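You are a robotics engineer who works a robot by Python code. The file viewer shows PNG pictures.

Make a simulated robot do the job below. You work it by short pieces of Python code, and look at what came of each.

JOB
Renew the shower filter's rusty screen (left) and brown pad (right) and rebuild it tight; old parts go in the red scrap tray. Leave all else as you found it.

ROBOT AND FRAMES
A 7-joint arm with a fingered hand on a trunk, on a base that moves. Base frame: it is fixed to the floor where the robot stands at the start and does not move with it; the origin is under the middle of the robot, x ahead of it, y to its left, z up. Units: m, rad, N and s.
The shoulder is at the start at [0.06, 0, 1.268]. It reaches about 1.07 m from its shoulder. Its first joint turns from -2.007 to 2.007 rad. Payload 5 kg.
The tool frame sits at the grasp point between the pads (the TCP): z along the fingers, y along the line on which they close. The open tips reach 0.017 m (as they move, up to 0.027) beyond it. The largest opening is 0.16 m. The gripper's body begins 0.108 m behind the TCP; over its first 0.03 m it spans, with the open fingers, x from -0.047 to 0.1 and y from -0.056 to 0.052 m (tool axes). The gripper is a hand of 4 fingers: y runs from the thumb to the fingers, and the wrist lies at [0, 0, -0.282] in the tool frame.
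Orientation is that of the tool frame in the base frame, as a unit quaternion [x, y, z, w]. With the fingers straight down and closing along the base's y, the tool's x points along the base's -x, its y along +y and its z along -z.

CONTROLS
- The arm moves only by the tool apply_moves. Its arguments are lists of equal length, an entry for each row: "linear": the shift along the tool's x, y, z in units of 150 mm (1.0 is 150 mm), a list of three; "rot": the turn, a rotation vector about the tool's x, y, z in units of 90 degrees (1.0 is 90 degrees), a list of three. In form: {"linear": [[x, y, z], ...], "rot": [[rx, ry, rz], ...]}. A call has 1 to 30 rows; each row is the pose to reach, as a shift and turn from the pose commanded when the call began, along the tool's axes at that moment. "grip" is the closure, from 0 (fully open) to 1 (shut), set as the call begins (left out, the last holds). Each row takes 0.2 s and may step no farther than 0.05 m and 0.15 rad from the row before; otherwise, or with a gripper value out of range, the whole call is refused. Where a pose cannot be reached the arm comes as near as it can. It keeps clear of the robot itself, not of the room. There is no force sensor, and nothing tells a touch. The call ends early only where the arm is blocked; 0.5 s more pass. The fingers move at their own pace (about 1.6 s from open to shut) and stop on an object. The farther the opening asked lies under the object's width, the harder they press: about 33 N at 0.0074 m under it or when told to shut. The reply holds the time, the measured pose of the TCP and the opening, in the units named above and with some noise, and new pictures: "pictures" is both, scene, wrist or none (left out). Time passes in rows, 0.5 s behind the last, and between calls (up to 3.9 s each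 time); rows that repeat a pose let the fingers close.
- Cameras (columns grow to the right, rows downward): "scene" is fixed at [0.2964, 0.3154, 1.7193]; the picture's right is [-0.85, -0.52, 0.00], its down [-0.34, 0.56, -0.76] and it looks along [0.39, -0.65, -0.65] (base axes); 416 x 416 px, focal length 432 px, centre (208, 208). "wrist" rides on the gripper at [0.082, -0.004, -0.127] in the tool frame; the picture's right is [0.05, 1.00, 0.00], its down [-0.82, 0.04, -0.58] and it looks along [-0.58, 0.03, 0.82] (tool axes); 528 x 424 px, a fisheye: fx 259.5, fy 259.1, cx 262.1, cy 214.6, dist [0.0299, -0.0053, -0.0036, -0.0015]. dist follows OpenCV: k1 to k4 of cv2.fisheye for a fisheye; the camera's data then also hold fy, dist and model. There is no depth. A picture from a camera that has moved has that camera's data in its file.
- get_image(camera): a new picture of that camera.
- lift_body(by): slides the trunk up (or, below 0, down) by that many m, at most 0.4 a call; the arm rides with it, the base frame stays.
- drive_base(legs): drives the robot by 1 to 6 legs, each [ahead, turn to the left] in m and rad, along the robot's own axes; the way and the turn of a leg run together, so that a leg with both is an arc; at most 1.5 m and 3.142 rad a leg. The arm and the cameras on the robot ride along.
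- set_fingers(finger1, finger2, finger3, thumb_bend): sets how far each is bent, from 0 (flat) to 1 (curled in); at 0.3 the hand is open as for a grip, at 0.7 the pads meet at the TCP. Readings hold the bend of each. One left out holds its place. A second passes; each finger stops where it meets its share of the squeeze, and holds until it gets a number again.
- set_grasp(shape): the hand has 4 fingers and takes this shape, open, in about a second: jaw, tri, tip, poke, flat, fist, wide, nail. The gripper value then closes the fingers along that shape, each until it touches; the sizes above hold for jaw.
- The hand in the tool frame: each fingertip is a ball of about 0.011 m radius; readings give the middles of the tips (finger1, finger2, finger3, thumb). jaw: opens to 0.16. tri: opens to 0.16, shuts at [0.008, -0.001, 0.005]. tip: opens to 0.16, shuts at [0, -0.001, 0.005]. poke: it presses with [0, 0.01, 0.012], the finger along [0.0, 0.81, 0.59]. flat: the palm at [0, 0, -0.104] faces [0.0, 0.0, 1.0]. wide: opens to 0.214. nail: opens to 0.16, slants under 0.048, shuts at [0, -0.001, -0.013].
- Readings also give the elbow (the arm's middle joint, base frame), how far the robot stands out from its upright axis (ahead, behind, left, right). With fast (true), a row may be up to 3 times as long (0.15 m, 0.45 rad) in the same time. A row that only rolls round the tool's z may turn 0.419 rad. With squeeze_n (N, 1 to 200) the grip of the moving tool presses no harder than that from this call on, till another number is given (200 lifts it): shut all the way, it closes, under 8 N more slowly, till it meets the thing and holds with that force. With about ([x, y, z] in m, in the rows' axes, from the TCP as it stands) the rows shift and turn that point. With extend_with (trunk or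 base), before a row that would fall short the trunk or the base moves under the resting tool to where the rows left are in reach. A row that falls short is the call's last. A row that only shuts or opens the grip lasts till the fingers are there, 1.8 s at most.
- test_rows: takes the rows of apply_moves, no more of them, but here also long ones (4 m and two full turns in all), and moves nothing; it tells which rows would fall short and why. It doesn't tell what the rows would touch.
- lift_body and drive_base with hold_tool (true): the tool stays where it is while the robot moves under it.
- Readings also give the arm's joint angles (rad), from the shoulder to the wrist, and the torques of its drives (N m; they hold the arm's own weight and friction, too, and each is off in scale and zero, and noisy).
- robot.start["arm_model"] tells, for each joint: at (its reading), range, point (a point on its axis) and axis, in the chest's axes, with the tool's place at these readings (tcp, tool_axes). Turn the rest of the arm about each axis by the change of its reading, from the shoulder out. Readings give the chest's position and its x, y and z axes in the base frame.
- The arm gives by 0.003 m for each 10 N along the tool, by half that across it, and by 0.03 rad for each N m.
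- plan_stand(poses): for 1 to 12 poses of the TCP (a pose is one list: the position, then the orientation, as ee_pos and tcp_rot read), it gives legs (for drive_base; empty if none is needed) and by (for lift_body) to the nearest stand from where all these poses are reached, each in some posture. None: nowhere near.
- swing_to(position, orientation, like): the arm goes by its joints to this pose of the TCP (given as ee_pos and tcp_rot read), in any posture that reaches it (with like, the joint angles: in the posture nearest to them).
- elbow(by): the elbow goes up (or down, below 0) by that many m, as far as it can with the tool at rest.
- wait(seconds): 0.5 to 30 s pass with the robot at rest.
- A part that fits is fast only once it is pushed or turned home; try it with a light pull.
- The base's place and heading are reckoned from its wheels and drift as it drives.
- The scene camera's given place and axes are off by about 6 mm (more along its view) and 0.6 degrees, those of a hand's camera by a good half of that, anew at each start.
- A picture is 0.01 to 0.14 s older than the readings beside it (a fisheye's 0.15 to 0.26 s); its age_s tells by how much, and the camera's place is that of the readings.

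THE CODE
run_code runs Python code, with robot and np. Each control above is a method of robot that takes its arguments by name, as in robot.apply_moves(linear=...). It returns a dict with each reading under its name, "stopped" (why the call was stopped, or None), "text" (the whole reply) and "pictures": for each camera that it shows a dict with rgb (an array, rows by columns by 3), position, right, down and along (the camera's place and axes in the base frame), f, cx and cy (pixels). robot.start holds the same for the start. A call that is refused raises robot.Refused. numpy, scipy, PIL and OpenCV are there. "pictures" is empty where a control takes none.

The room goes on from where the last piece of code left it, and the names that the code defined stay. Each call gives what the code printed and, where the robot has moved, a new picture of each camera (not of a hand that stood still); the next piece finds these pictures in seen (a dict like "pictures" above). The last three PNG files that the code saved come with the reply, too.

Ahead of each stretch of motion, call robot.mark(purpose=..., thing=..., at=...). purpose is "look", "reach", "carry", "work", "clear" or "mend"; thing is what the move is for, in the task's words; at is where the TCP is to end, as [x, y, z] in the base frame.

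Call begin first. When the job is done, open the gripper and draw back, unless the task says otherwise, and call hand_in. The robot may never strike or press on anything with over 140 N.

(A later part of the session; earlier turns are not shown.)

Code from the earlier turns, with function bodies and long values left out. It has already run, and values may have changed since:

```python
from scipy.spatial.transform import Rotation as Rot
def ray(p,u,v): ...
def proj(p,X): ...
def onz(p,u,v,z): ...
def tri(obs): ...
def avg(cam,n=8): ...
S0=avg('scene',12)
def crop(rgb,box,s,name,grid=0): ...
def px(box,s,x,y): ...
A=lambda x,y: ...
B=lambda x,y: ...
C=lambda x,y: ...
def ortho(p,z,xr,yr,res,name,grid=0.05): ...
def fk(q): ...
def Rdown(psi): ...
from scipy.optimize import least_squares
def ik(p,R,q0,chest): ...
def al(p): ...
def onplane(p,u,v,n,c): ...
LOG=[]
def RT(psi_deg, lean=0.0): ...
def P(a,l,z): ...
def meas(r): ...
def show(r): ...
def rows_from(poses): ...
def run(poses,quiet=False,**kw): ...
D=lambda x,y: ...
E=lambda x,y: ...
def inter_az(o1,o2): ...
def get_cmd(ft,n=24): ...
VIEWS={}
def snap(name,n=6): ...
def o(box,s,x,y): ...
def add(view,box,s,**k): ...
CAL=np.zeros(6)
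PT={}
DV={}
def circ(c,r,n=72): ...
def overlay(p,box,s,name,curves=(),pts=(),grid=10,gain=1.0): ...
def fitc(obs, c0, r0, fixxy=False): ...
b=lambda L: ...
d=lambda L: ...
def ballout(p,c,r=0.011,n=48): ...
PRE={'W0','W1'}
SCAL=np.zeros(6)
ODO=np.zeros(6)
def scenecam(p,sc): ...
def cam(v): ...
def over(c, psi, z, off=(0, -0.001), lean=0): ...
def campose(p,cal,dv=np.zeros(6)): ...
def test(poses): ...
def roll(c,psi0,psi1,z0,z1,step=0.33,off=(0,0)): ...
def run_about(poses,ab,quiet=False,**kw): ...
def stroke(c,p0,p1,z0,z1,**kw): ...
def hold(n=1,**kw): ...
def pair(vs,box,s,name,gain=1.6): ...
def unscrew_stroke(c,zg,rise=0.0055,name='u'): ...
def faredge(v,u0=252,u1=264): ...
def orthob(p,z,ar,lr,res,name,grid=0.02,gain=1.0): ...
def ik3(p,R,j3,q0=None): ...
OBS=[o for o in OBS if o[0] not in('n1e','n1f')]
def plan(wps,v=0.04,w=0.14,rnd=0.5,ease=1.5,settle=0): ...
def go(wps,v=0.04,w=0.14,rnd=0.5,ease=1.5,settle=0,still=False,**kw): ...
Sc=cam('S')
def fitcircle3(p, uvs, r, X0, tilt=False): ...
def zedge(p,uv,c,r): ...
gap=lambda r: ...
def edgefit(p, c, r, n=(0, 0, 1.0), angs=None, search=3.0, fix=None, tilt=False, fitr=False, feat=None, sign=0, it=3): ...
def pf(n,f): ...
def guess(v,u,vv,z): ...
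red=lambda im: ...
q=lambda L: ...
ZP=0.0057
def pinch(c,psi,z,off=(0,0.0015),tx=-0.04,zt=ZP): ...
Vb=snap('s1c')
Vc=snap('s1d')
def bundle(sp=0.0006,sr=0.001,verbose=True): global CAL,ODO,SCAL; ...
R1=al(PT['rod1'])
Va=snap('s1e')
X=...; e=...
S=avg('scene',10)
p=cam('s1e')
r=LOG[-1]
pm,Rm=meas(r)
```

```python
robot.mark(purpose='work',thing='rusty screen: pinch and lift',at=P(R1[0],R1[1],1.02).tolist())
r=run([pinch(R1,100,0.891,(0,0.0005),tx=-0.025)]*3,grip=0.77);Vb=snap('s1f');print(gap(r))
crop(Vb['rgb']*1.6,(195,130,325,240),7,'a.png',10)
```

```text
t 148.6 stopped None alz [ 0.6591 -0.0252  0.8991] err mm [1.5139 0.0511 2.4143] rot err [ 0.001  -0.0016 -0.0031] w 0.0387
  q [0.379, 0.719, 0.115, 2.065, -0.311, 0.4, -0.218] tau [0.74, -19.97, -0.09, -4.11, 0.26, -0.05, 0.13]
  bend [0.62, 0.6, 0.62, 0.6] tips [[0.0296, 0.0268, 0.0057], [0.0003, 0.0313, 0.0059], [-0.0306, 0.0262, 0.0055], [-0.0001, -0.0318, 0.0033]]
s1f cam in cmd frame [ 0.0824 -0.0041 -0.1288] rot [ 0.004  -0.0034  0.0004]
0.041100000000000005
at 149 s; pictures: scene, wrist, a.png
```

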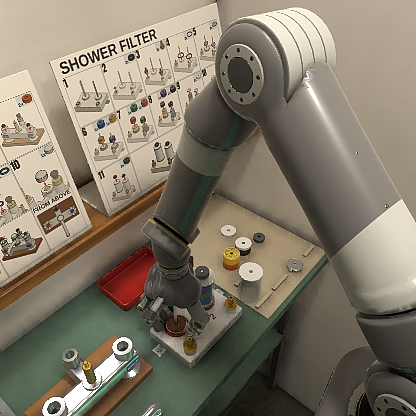

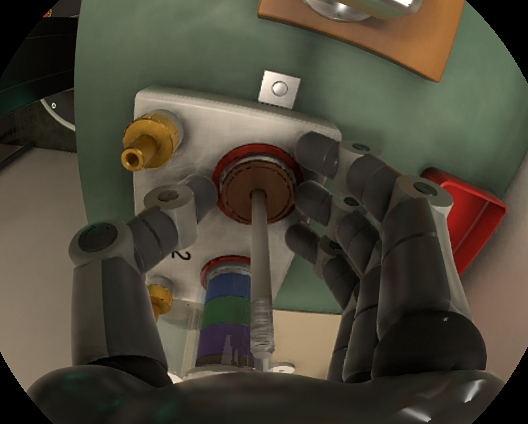

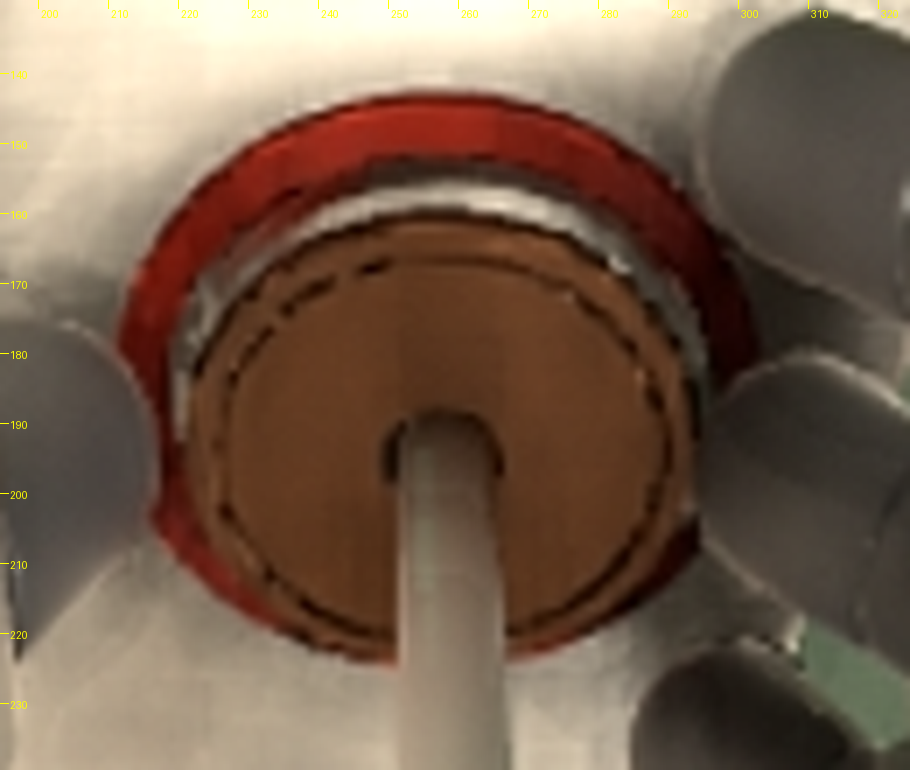

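```python
Vb=snap('s1g')
r=run([pinch(R1,100,z,(0,0.0005),tx=-0.025) for z in(.8915,.8925,.894,.896,.899,.903,.907,.908)]);Vc=snap('s1h');print(gap(r))
pair([Vb,Vc],(200,130,320,240),5.5,'a.png',1.6)
```

```text
s1g cam in cmd frame [ 0.0824 -0.0041 -0.1288] rot [ 0.004  -0.0034  0.0004]
t 150.5 stopped None alz [ 0.6586 -0.0246  0.9146] err mm [1.0261 0.5822 0.9143] rot err [-0.0047 -0.0017 -0.0003] w 0.0351
  q [0.391, 0.681, 0.126, 2.08, -0.307, 0.421, -0.232] tau [0.3, -21.57, 0.65, -5.83, 0.03, 0.09, -0.05]
  bend [0.61, 0.61, 0.61, 0.61] tips [[0.03, 0.0289, 0.0068], [0.0, 0.0291, 0.0063], [-0.0306, 0.0296, 0.0058], [0.0004, -0.0312, 0.0048]]
s1h cam in cmd frame [ 0.0832 -0.0058 -0.1273] rot [-0.0029 -0.0026  0.0007]
0.0383
at 151 s; pictures: scene, wrist, a.png
```

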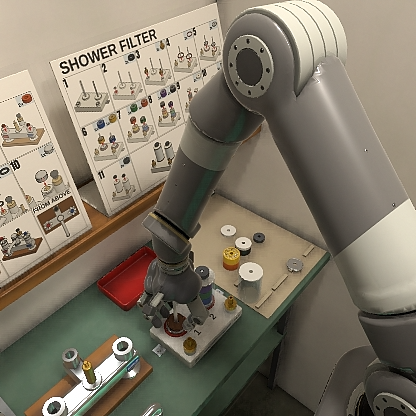

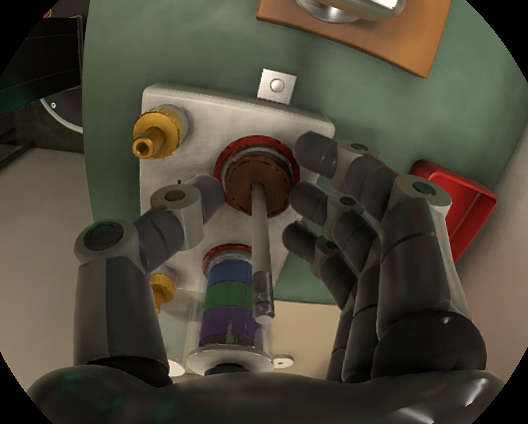

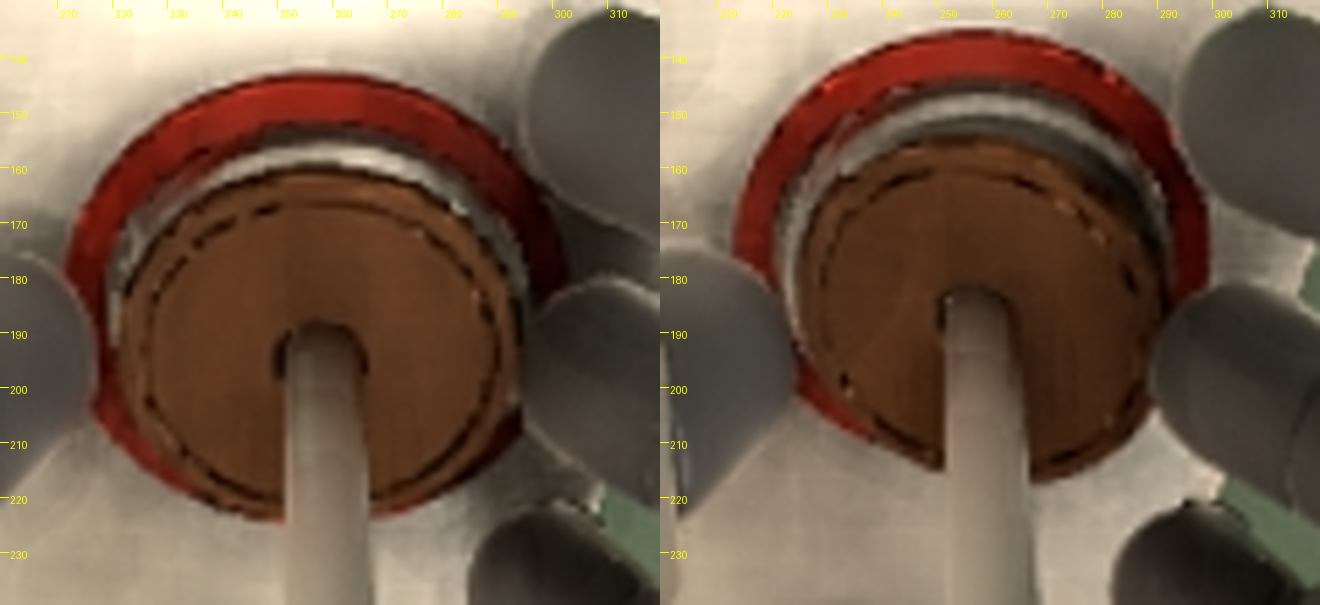

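```python
robot.mark(purpose='mend',thing='rusty screen: pinch again',at=P(R1[0],R1[1],0.897).tolist())
OS=(0,-0.0005)
r=run([pinch(R1,100,z,OS,tx=-0.035) for z in(.906,.902,.897,.8925,.891)],grip=0.68,quiet=True)
r=run([pinch(R1,100,.891,OS,tx=-0.035)]*3,grip=0.81);Vb=snap('s1i');print(gap(r))
crop(Vb['rgb']*1.6,(195,130,325,240),7,'a.png',10)
```

```text
t 153.3 stopped None alz [ 0.6569 -0.0258  0.9014] err mm [-1.6404 -0.764   4.686 ] rot err [ 0.0039  0.0025 -0.0002] w 0.0355
  q [0.391, 0.716, 0.122, 2.072, -0.304, 0.393, -0.225] tau [-0.75, -18.08, 0.86, -5.81, 0.17, -0.97, 0.02]
  bend [0.65, 0.6, 0.65, 0.61] tips [[0.0296, 0.0214, 0.0042], [-0.0001, 0.0311, 0.0064], [-0.0296, 0.0217, 0.0043], [-0.0002, -0.0262, 0.0018]]
s1i cam in cmd frame [ 0.0812 -0.0046 -0.1324] rot [ 0.0068  0.0011 -0.0002]
0.035300000000000005
at 153 s; pictures: scene, wrist, a.png
```

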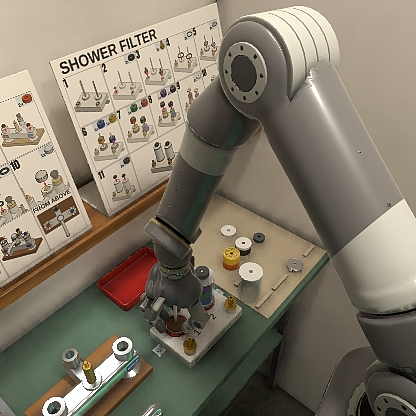

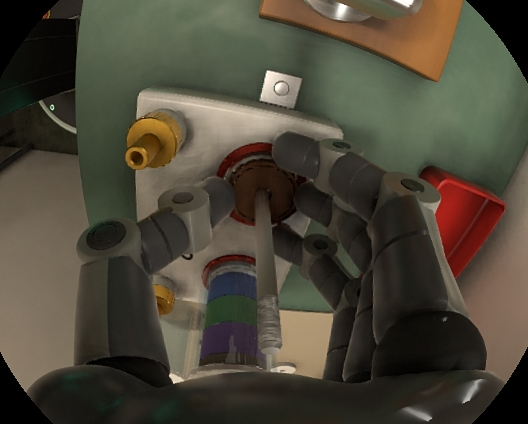

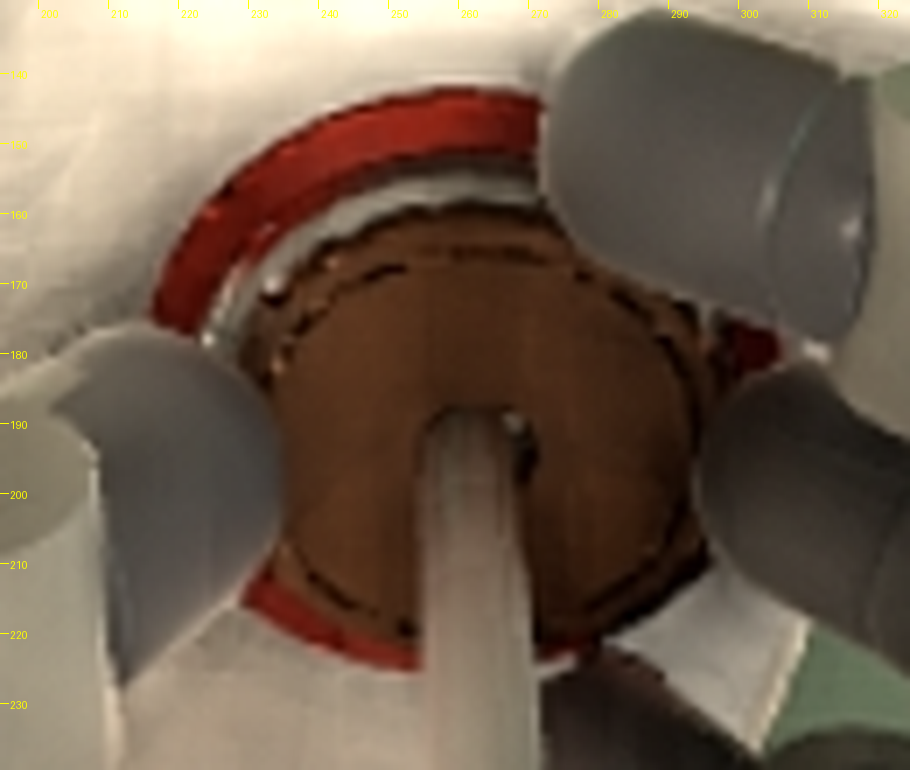

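```python
r=run([pinch(R1,100,z,OS,tx=-0.035) for z in(.892,.8935,.895,.897,.899,.902,.905,.906)]);Vc=snap('s1j');print(gap(r))
pair([Vb,Vc],(200,130,320,240),5.5,'a.png',1.6)
```

```text
t 155.3 stopped None alz [ 0.6587 -0.026   0.9123] err mm [ 0.2152 -0.9801  0.586 ] rot err [-0.0018  0.0025 -0.0031] w 0.03
  q [0.4, 0.686, 0.131, 2.082, -0.302, 0.405, -0.236] tau [0.21, -22.31, 0.91, -5.1, 0.05, 0.0, 0.02]
  bend [0.62, 0.62, 0.62, 0.62] tips [[0.0294, 0.0252, 0.0071], [0.0005, 0.0271, 0.0061], [-0.03, 0.0255, 0.0064], [0.0002, -0.0273, 0.0045]]
s1j cam in cmd frame [ 0.0817 -0.0061 -0.1278] rot [-0.0014  0.0028 -0.    ]
0.032400000000000005
at 155 s; pictures: scene, wrist, a.png
```

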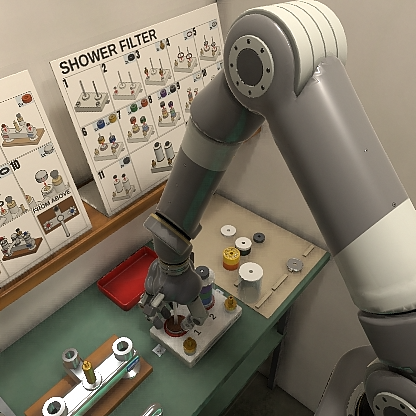

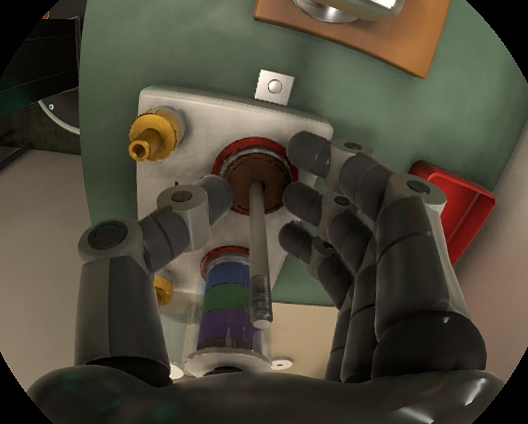

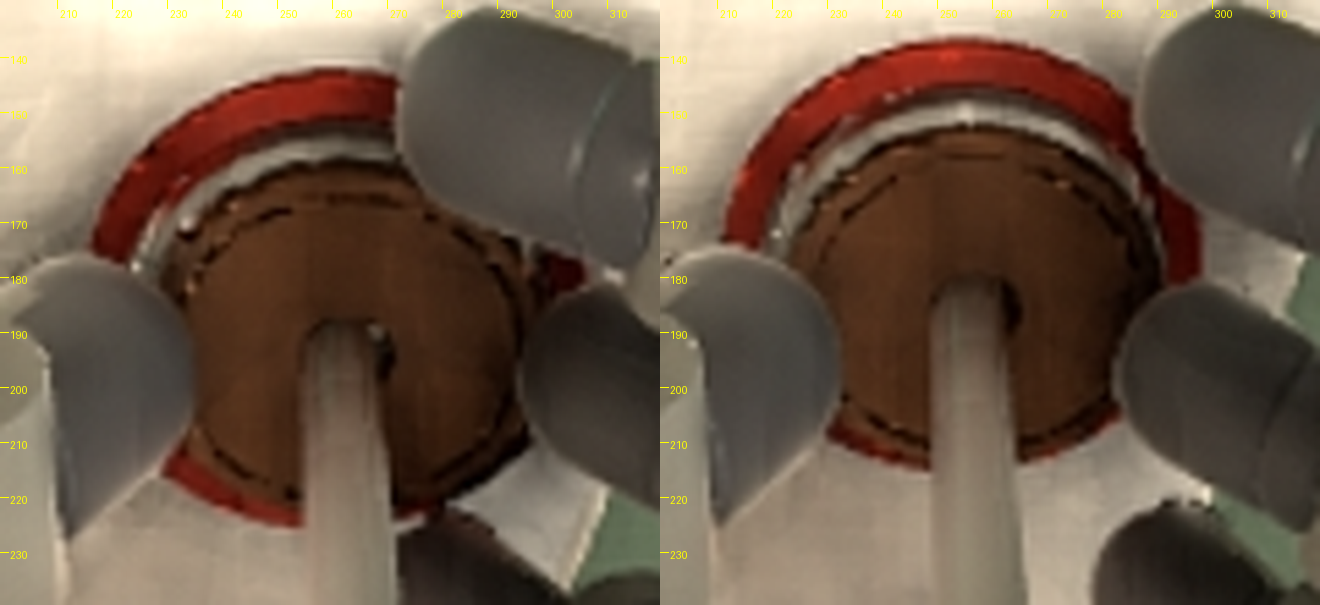

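```python
robot.mark(purpose='mend',thing='rusty screen: change to the nail pinch',at=P(R1[0],R1[1],0.94).tolist())
r=go([over(R1,100,0.94,(0,-0.001))],v=0.015,quiet=True)
r=robot.set_grasp(shape='nail');LOG.append(r);show(r)
r=hold(2,grip=0.69);Va=snap('s1k')
S=avg('scene',8);crop(S['rgb']*1.4,(110,250,230,360),9,'b.png',10)
crop(Va['rgb']*1.5,(150,110,380,270),5,'a.png',10)
```

```text
t 157.5 stopped None alz [ 0.6601 -0.0246  0.9393] err mm [ 0.9216  0.331  -0.7   ] rot err [-0.0057 -0.0001  0.0012] w 0.1596
  q [0.394, 0.634, 0.138, 2.063, -0.318, 0.525, -0.271] tau [0.78, -22.06, 0.24, -6.1, 0.12, -0.15, 0.04]
  bend [0.11, 0.31, 0.03, 0.32] tips [[0.0297, 0.1144, -0.0054], [0.0001, 0.0895, 0.0078], [-0.0292, 0.1222, -0.0134], [-0.0004, -0.09, 0.0062]]
t 160.2 stopped None alz [ 0.6601 -0.0246  0.9392] err mm [ 0.9216  0.331  -0.8   ] rot err [-0.0057 -0.0001  0.0012] w 0.0496
  q [0.394, 0.635, 0.138, 2.061, -0.318, 0.525, -0.271] tau [0.06, -22.0, 0.2, -6.87, 0.12, -0.07, 0.01]
  bend [0.01, 0.61, 0.01, 0.45] tips [[0.0293, 0.1254, -0.0153], [0.0002, 0.035, -0.01], [-0.0302, 0.1246, -0.0145], [0.0011, -0.037, -0.0127]]
s1k cam in cmd frame [ 0.0826 -0.0049 -0.1262] rot [-0.0025  0.0005 -0.0011]
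at 160 s; pictures: scene, wrist, b.png, a.png
```

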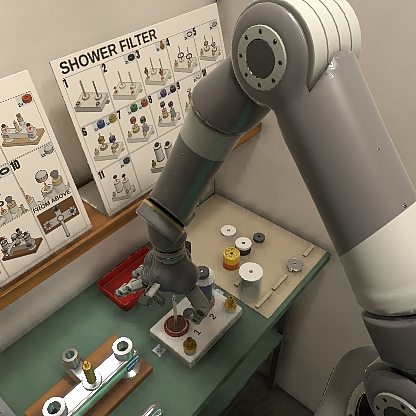

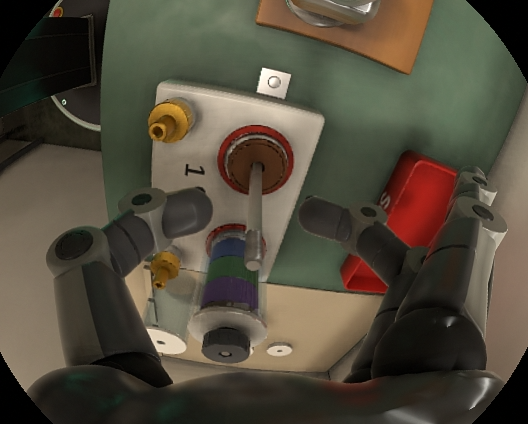

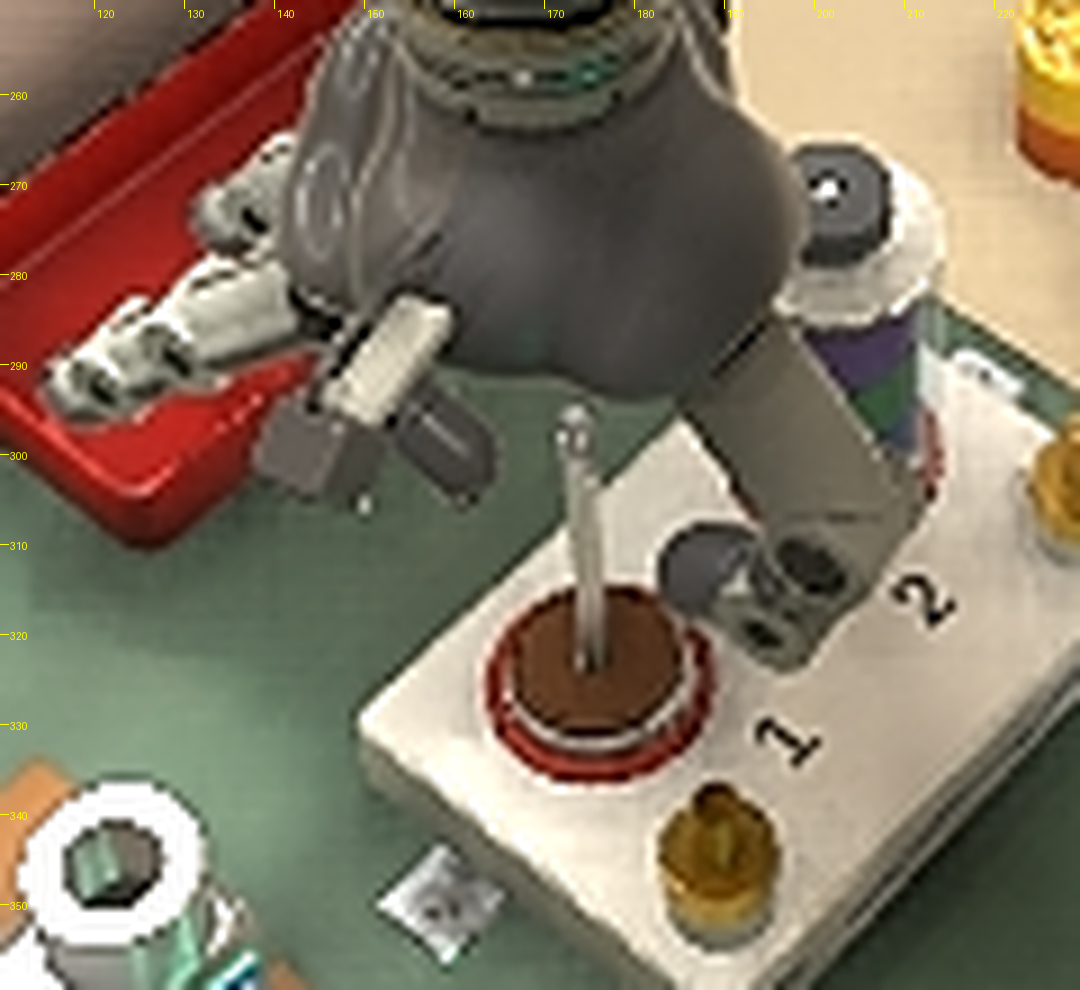

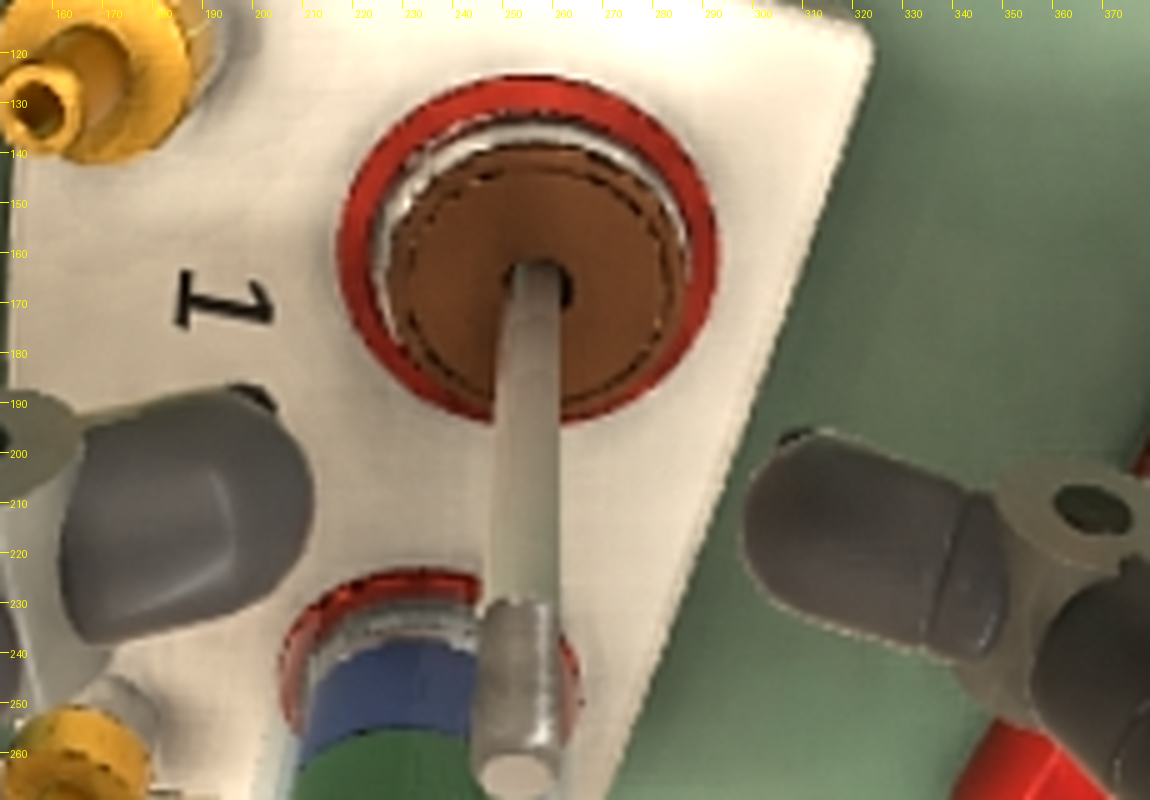

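```python
p=cam('s1k')
crop(Va['rgb']*1.8,(180,175,220,225),14,'a.png',5);crop(Va['rgb']*1.8,(290,180,330,230),14,'b.png',5)
def totool(p,u,v,x):
    o,d=ray(p,u,v);o=p['tR'].T@(o-p['tp']);d=p['tR'].T@d;return o+d*(x-o[0])/d[0]
for nm,uv in(('thumb nail a',(196,186.5)),('thumb nail b',(204.5,191)),('finger nail a',(311,195)),('finger nail b',(305.5,198.5))):
    print(nm,[totool(p,*uv,x) for x in(.003,.006,.009)])
ft=np.array(LOG[-1]['fingertips'])
overlay(p,(160,160,350,260),6,'c.png',[ballout(p,p['tp']+p['tR']@ft[i]) for i in(1,3)],gain=1.6)
X,e=tri([(cam('S'),)+px((110,250),9,466,499),(p,307,197)]);print(p['tR'].T@(X-p['tp']),e)
```

```text
thumb nail a [array([ 0.003 , -0.0362,  0.0083]), array([ 0.006 , -0.0348,  0.003 ]), array([ 0.009 , -0.0334, -0.0022])]
thumb nail b [array([ 0.003 , -0.0301,  0.0034]), array([ 0.006 , -0.029 , -0.0017]), array([ 0.009 , -0.0278, -0.0068])]
finger nail a [array([0.003 , 0.0315, 0.0045]), array([ 0.006 ,  0.0302, -0.0006]), array([ 0.009 ,  0.0288, -0.0057])]
finger nail b [array([0.003 , 0.0276, 0.0003]), array([ 0.006 ,  0.0264, -0.0047]), array([ 0.009 ,  0.0253, -0.0097])]
[ 0.0104  0.0258 -0.0099] [0.0002492857933508661, 0.0002492857933509868]
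at 160 s; pictures: a.png, b.png, c.png
```

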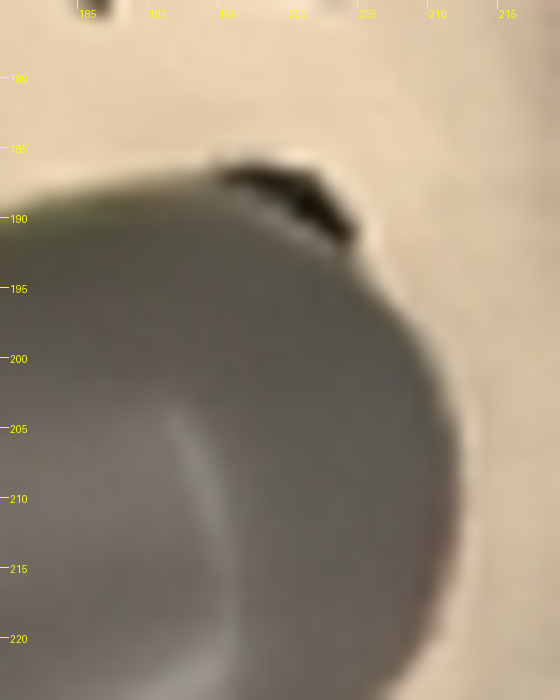

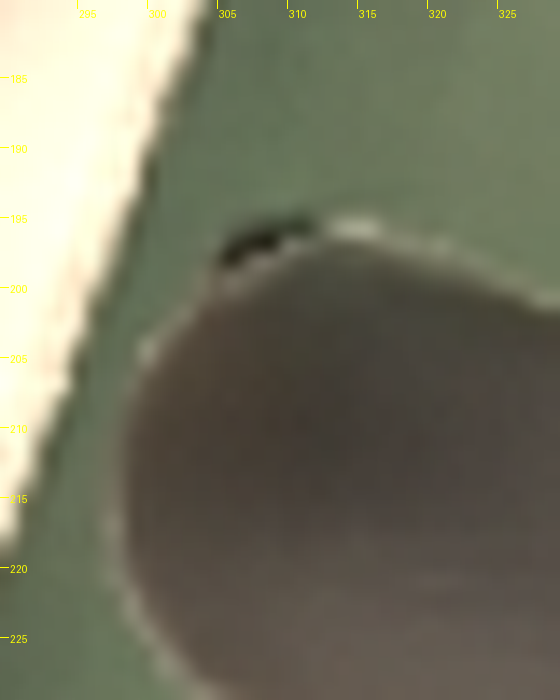

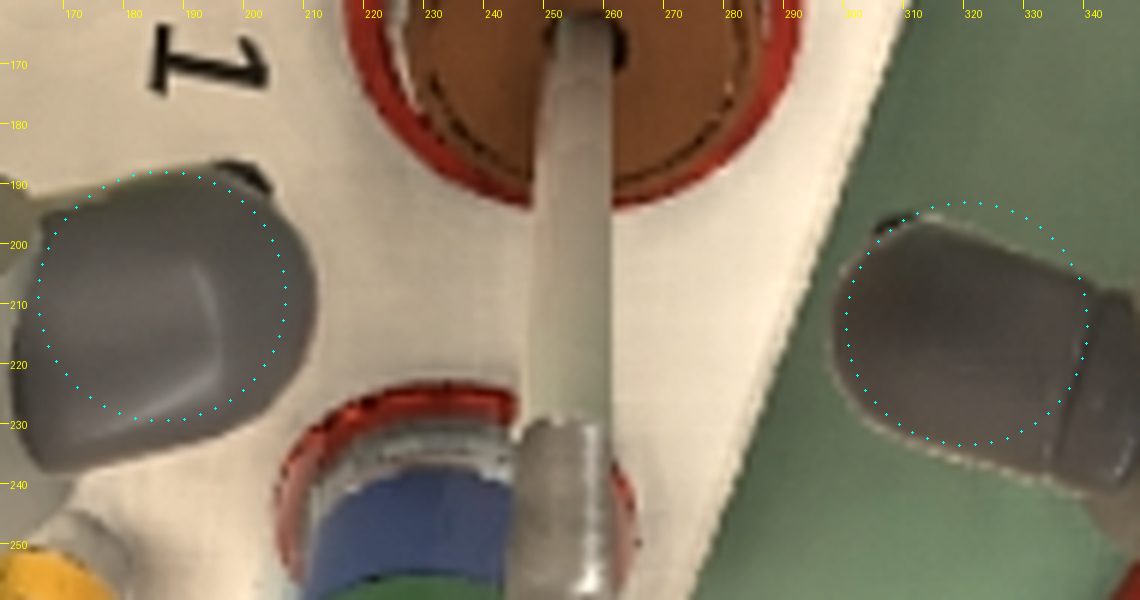

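```python
ON=(0,-0.001)
robot.mark(purpose='reach',thing='rusty screen',at=P(R1[0],R1[1],0.888).tolist())
r=go([over(R1,100,0.899,ON),over(R1,100,0.888,ON)+(0.004,)],v=0.018,still=True);Va=snap('s1l')
crop(Va['rgb']*1.7,(180,135,335,250),7,'a.png',10)
S=avg('scene',8);crop(S['rgb']*1.4,(130,280,220,360),11,'b.png',10)
```

```text
t 161.9 stopped None alz [ 0.6584 -0.0247  0.8882] err mm [-0.7889  0.2661  0.2   ] rot err [-0.0028 -0.      0.0012] w 0.0496
  q [0.37, 0.754, 0.106, 2.037, -0.311, 0.414, -0.223] tau [-0.12, -24.01, 0.12, -5.35, 0.15, -0.16, 0.13]
  bend [0.02, 0.61, 0.01, 0.45] tips [[0.0302, 0.124, -0.0148], [0.0002, 0.035, -0.01], [-0.0302, 0.1246, -0.0145], [0.0011, -0.037, -0.0127]]
s1l cam in cmd frame [ 0.0822 -0.0048 -0.1279] rot [-0.0013  0.0005  0.0006]
at 162 s; pictures: scene, wrist, a.png, b.png
```

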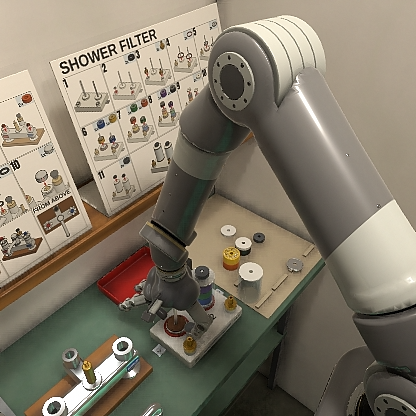

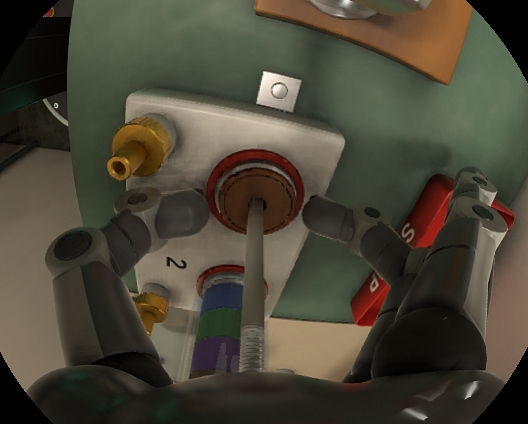

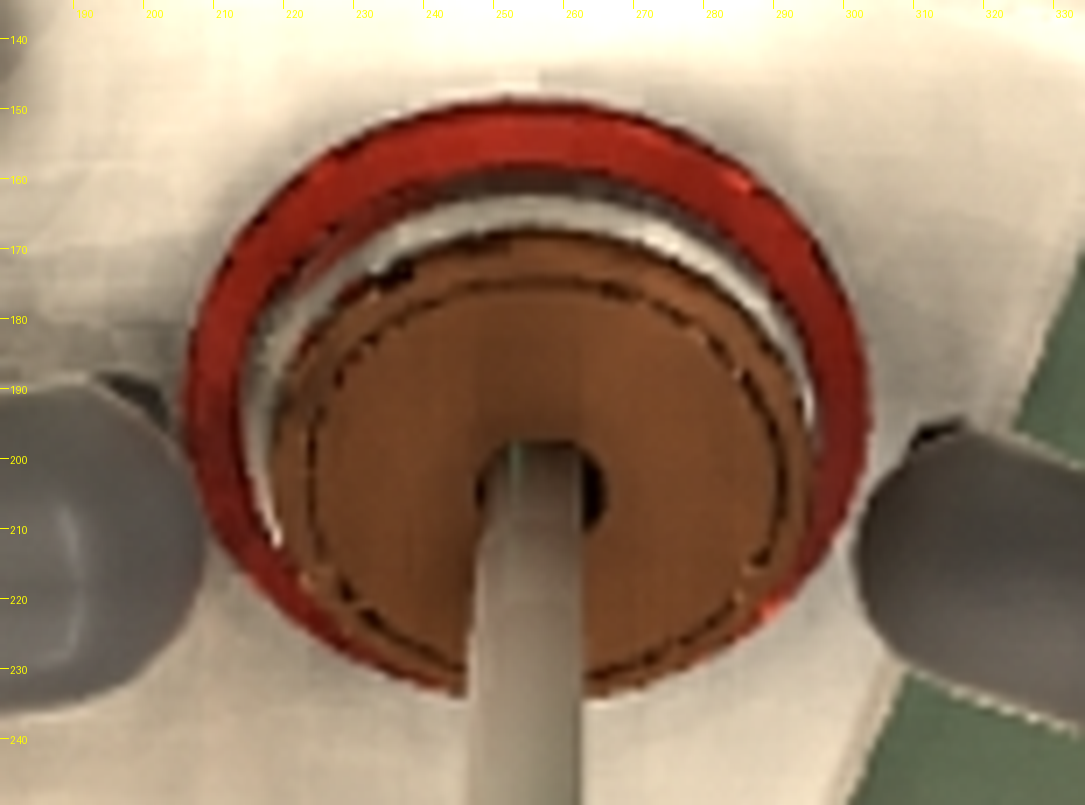

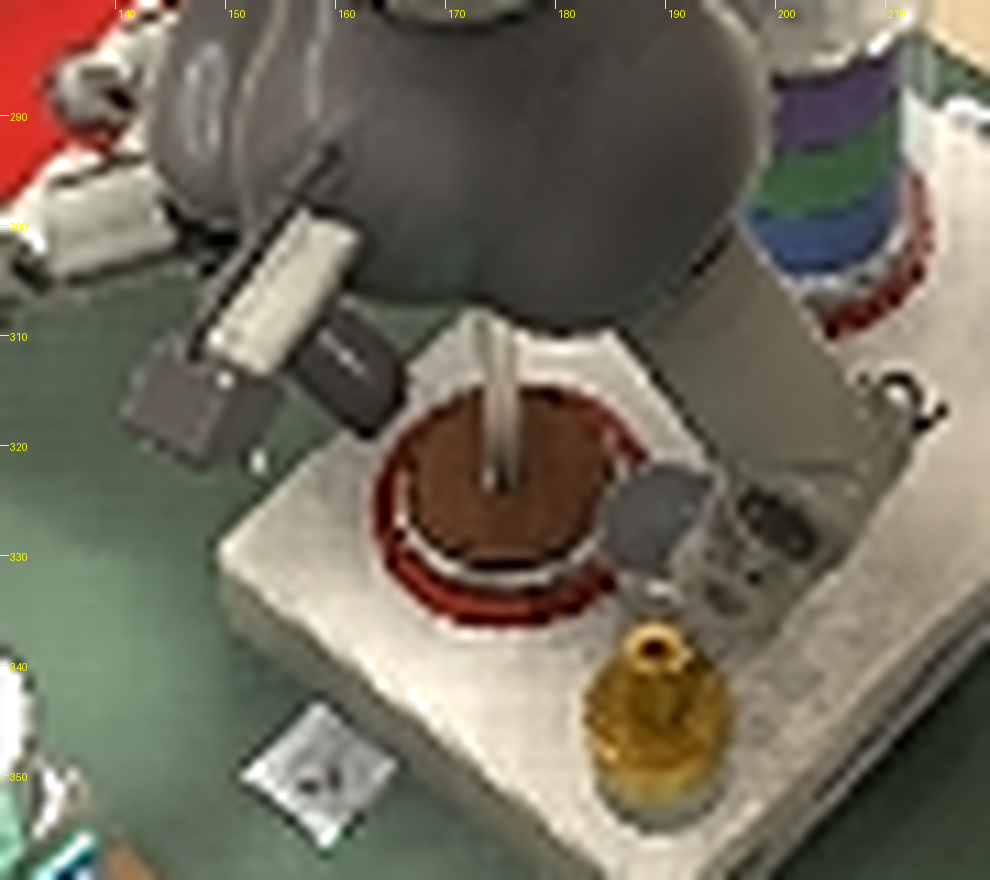

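```python
robot.mark(purpose='work',thing='rusty screen: pinch and lift',at=P(R1[0],R1[1],1.01).tolist())
r=hold(3,grip=1.0,squeeze_n=8);Va=snap('s1m');print(gap(r))
crop(Va['rgb']*1.7,(180,135,335,250),7,'a.png',10)
```

```text
t 163.8 stopped None alz [ 0.6579 -0.0253  0.8891] err mm [-1.2891 -0.4193  1.1   ] rot err [-0.0057 -0.0001  0.0012] w 0.0329
  q [0.37, 0.752, 0.108, 2.037, -0.311, 0.415, -0.223] tau [0.89, -23.16, 0.25, -4.47, 0.13, -0.11, 0.06]
  bend [0.18, 0.67, 0.18, 0.51] tips [[0.0301, 0.1064, -0.0019], [0.0, 0.0266, -0.0119], [-0.0299, 0.1061, -0.0005], [0.0002, -0.0307, -0.0137]]
s1m cam in cmd frame [ 0.0818 -0.0046 -0.1275] rot [-0.0038 -0.0017 -0.0014]
0.035300000000000005
at 164 s; pictures: scene, wrist, a.png
```

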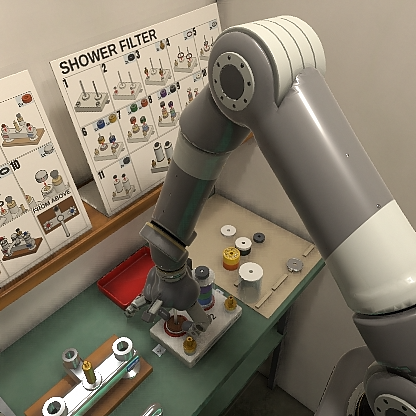

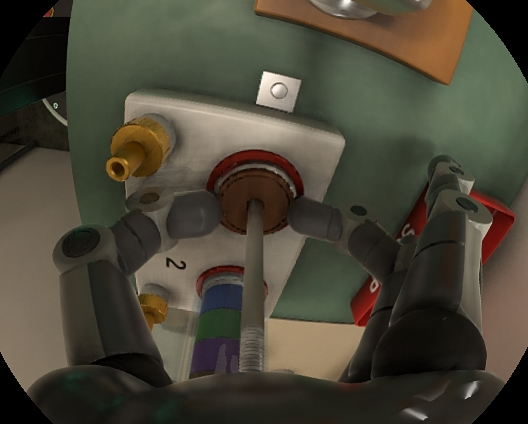

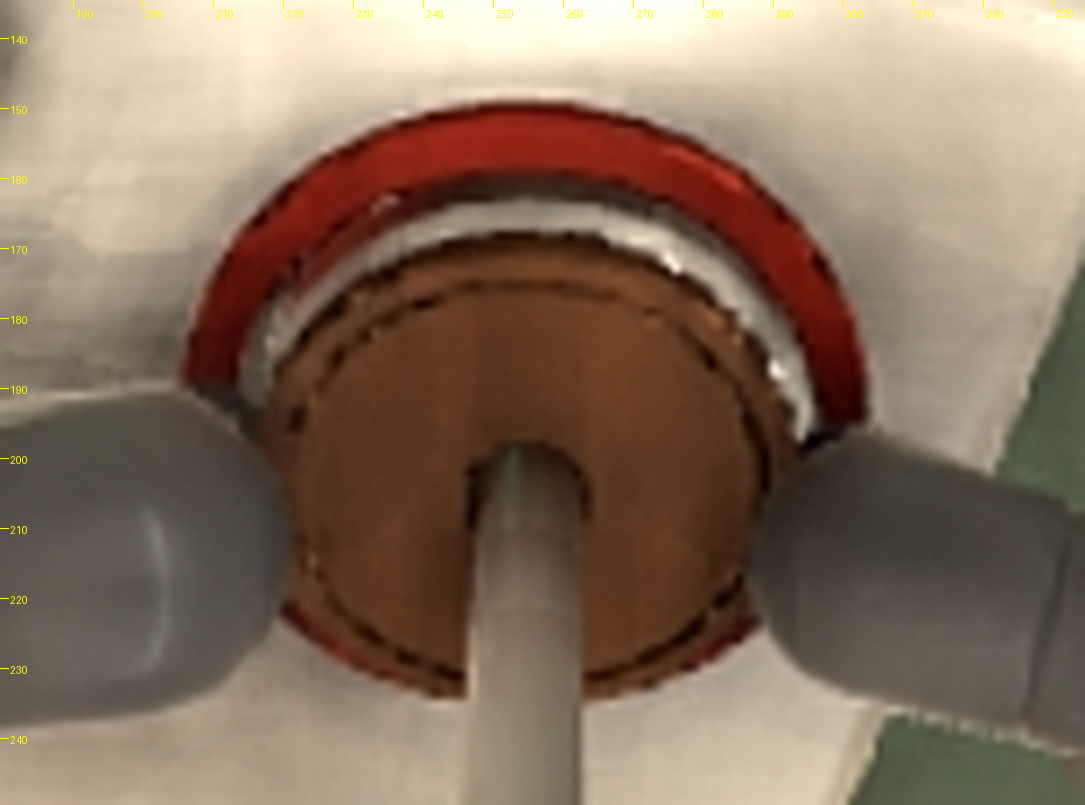

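```python
r=run([over(R1,100,z,ON) for z in(.888,.8885,.8895,.891,.894,.898,.903,.906)]);Vc=snap('s1n');print(gap(r))
crop(Vc['rgb']*1.7,(180,125,335,250),7,'a.png',10)
```

```text
t 165.8 stopped None alz [ 0.6593 -0.0248  0.9049] err mm [ 0.1466  0.1087 -1.1   ] rot err [-0.0057 -0.0001  0.0012] w 0.0326
  q [0.377, 0.71, 0.117, 2.049, -0.312, 0.45, -0.239] tau [-0.03, -22.75, 0.56, -5.56, 0.06, 0.11, -0.01]
  bend [0.27, 0.67, 0.27, 0.51] tips [[0.0296, 0.095, 0.0049], [0.0002, 0.0276, -0.0116], [-0.0309, 0.0944, 0.0039], [0.0002, -0.0307, -0.0133]]
s1n cam in cmd frame [ 0.0827 -0.0047 -0.1269] rot [-0.0022  0.0004  0.0007]
0.036300000000000006
at 166 s; pictures: scene, wrist, a.png
```

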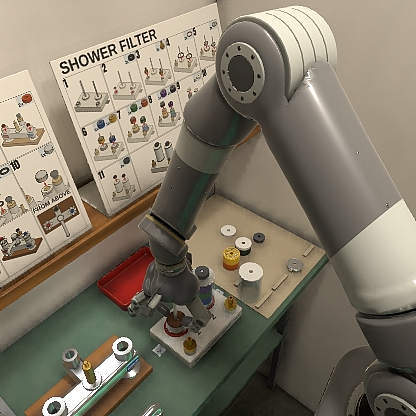

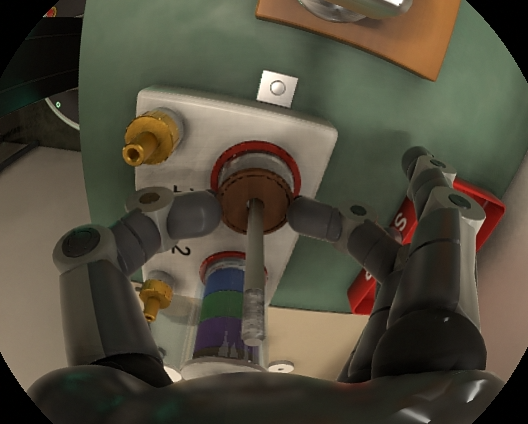

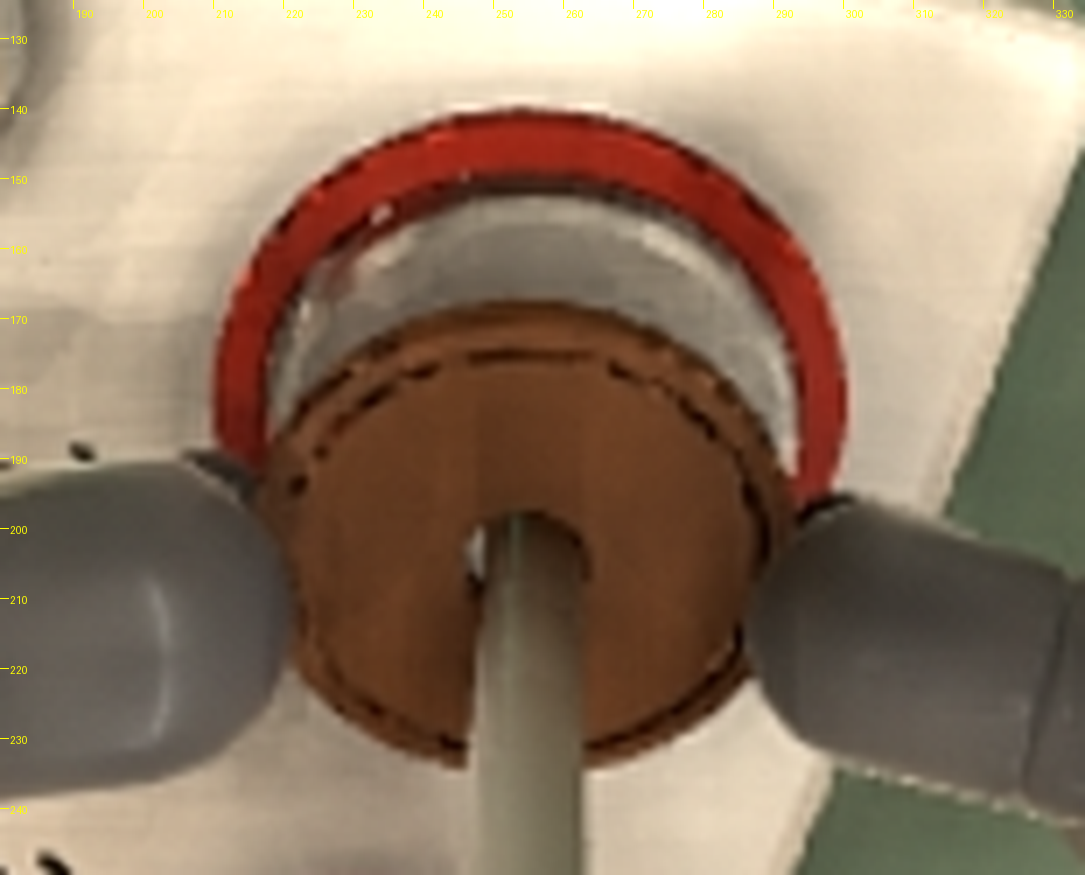

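```python
robot.mark(purpose='carry',thing='rusty screen',at=P(0.84,-0.06,0.90).tolist())
r=go([over(R1,100,0.997,ON)],v=0.016,still=True);Vc=snap('s1o');print(gap(r))
crop(Vc['rgb']*1.5,(180,110,335,250),7,'a.png',10)
orthob(cam('W2'),0.882,(0.66,0.96),(-0.2,0.2),0.0005,'b.png')
orthob(cam('S'),0.882,(0.66,0.96),(-0.2,0.2),0.0005,'c.png')
print('back wall',al(onz(cam('W2'),330,285.5,0.85)),al(onz(cam('S'),150,243,0.85)),al(onz(cam('S'),60,312,0.85)))
```

```text
t 167.8 stopped None alz [ 0.6592 -0.0244  0.9966] err mm [-0.0139  0.4884 -0.4   ] rot err [-0.0057 -0.0001  0.0012] w 0.0326
  q [0.419, 0.508, 0.164, 2.07, -0.316, 0.663, -0.342] tau [0.43, -19.96, 0.18, -7.94, 0.09, 0.05, 0.05]
  bend [0.27, 0.67, 0.27, 0.51] tips [[0.0296, 0.095, 0.0049], [0.0002, 0.0276, -0.0116], [-0.0309, 0.0944, 0.0039], [0.0002, -0.0307, -0.0133]]
s1o cam in cmd frame [ 0.0819 -0.0055 -0.1276] rot [-0.0021  0.0008 -0.0003]
0.036300000000000006
back wall [0.9285 0.1017 0.85  ] [ 0.9154 -0.1895  0.85  ] [0.9146 0.1127 0.85  ]
at 168 s; pictures: scene, wrist, a.png, b.png, c.png
```

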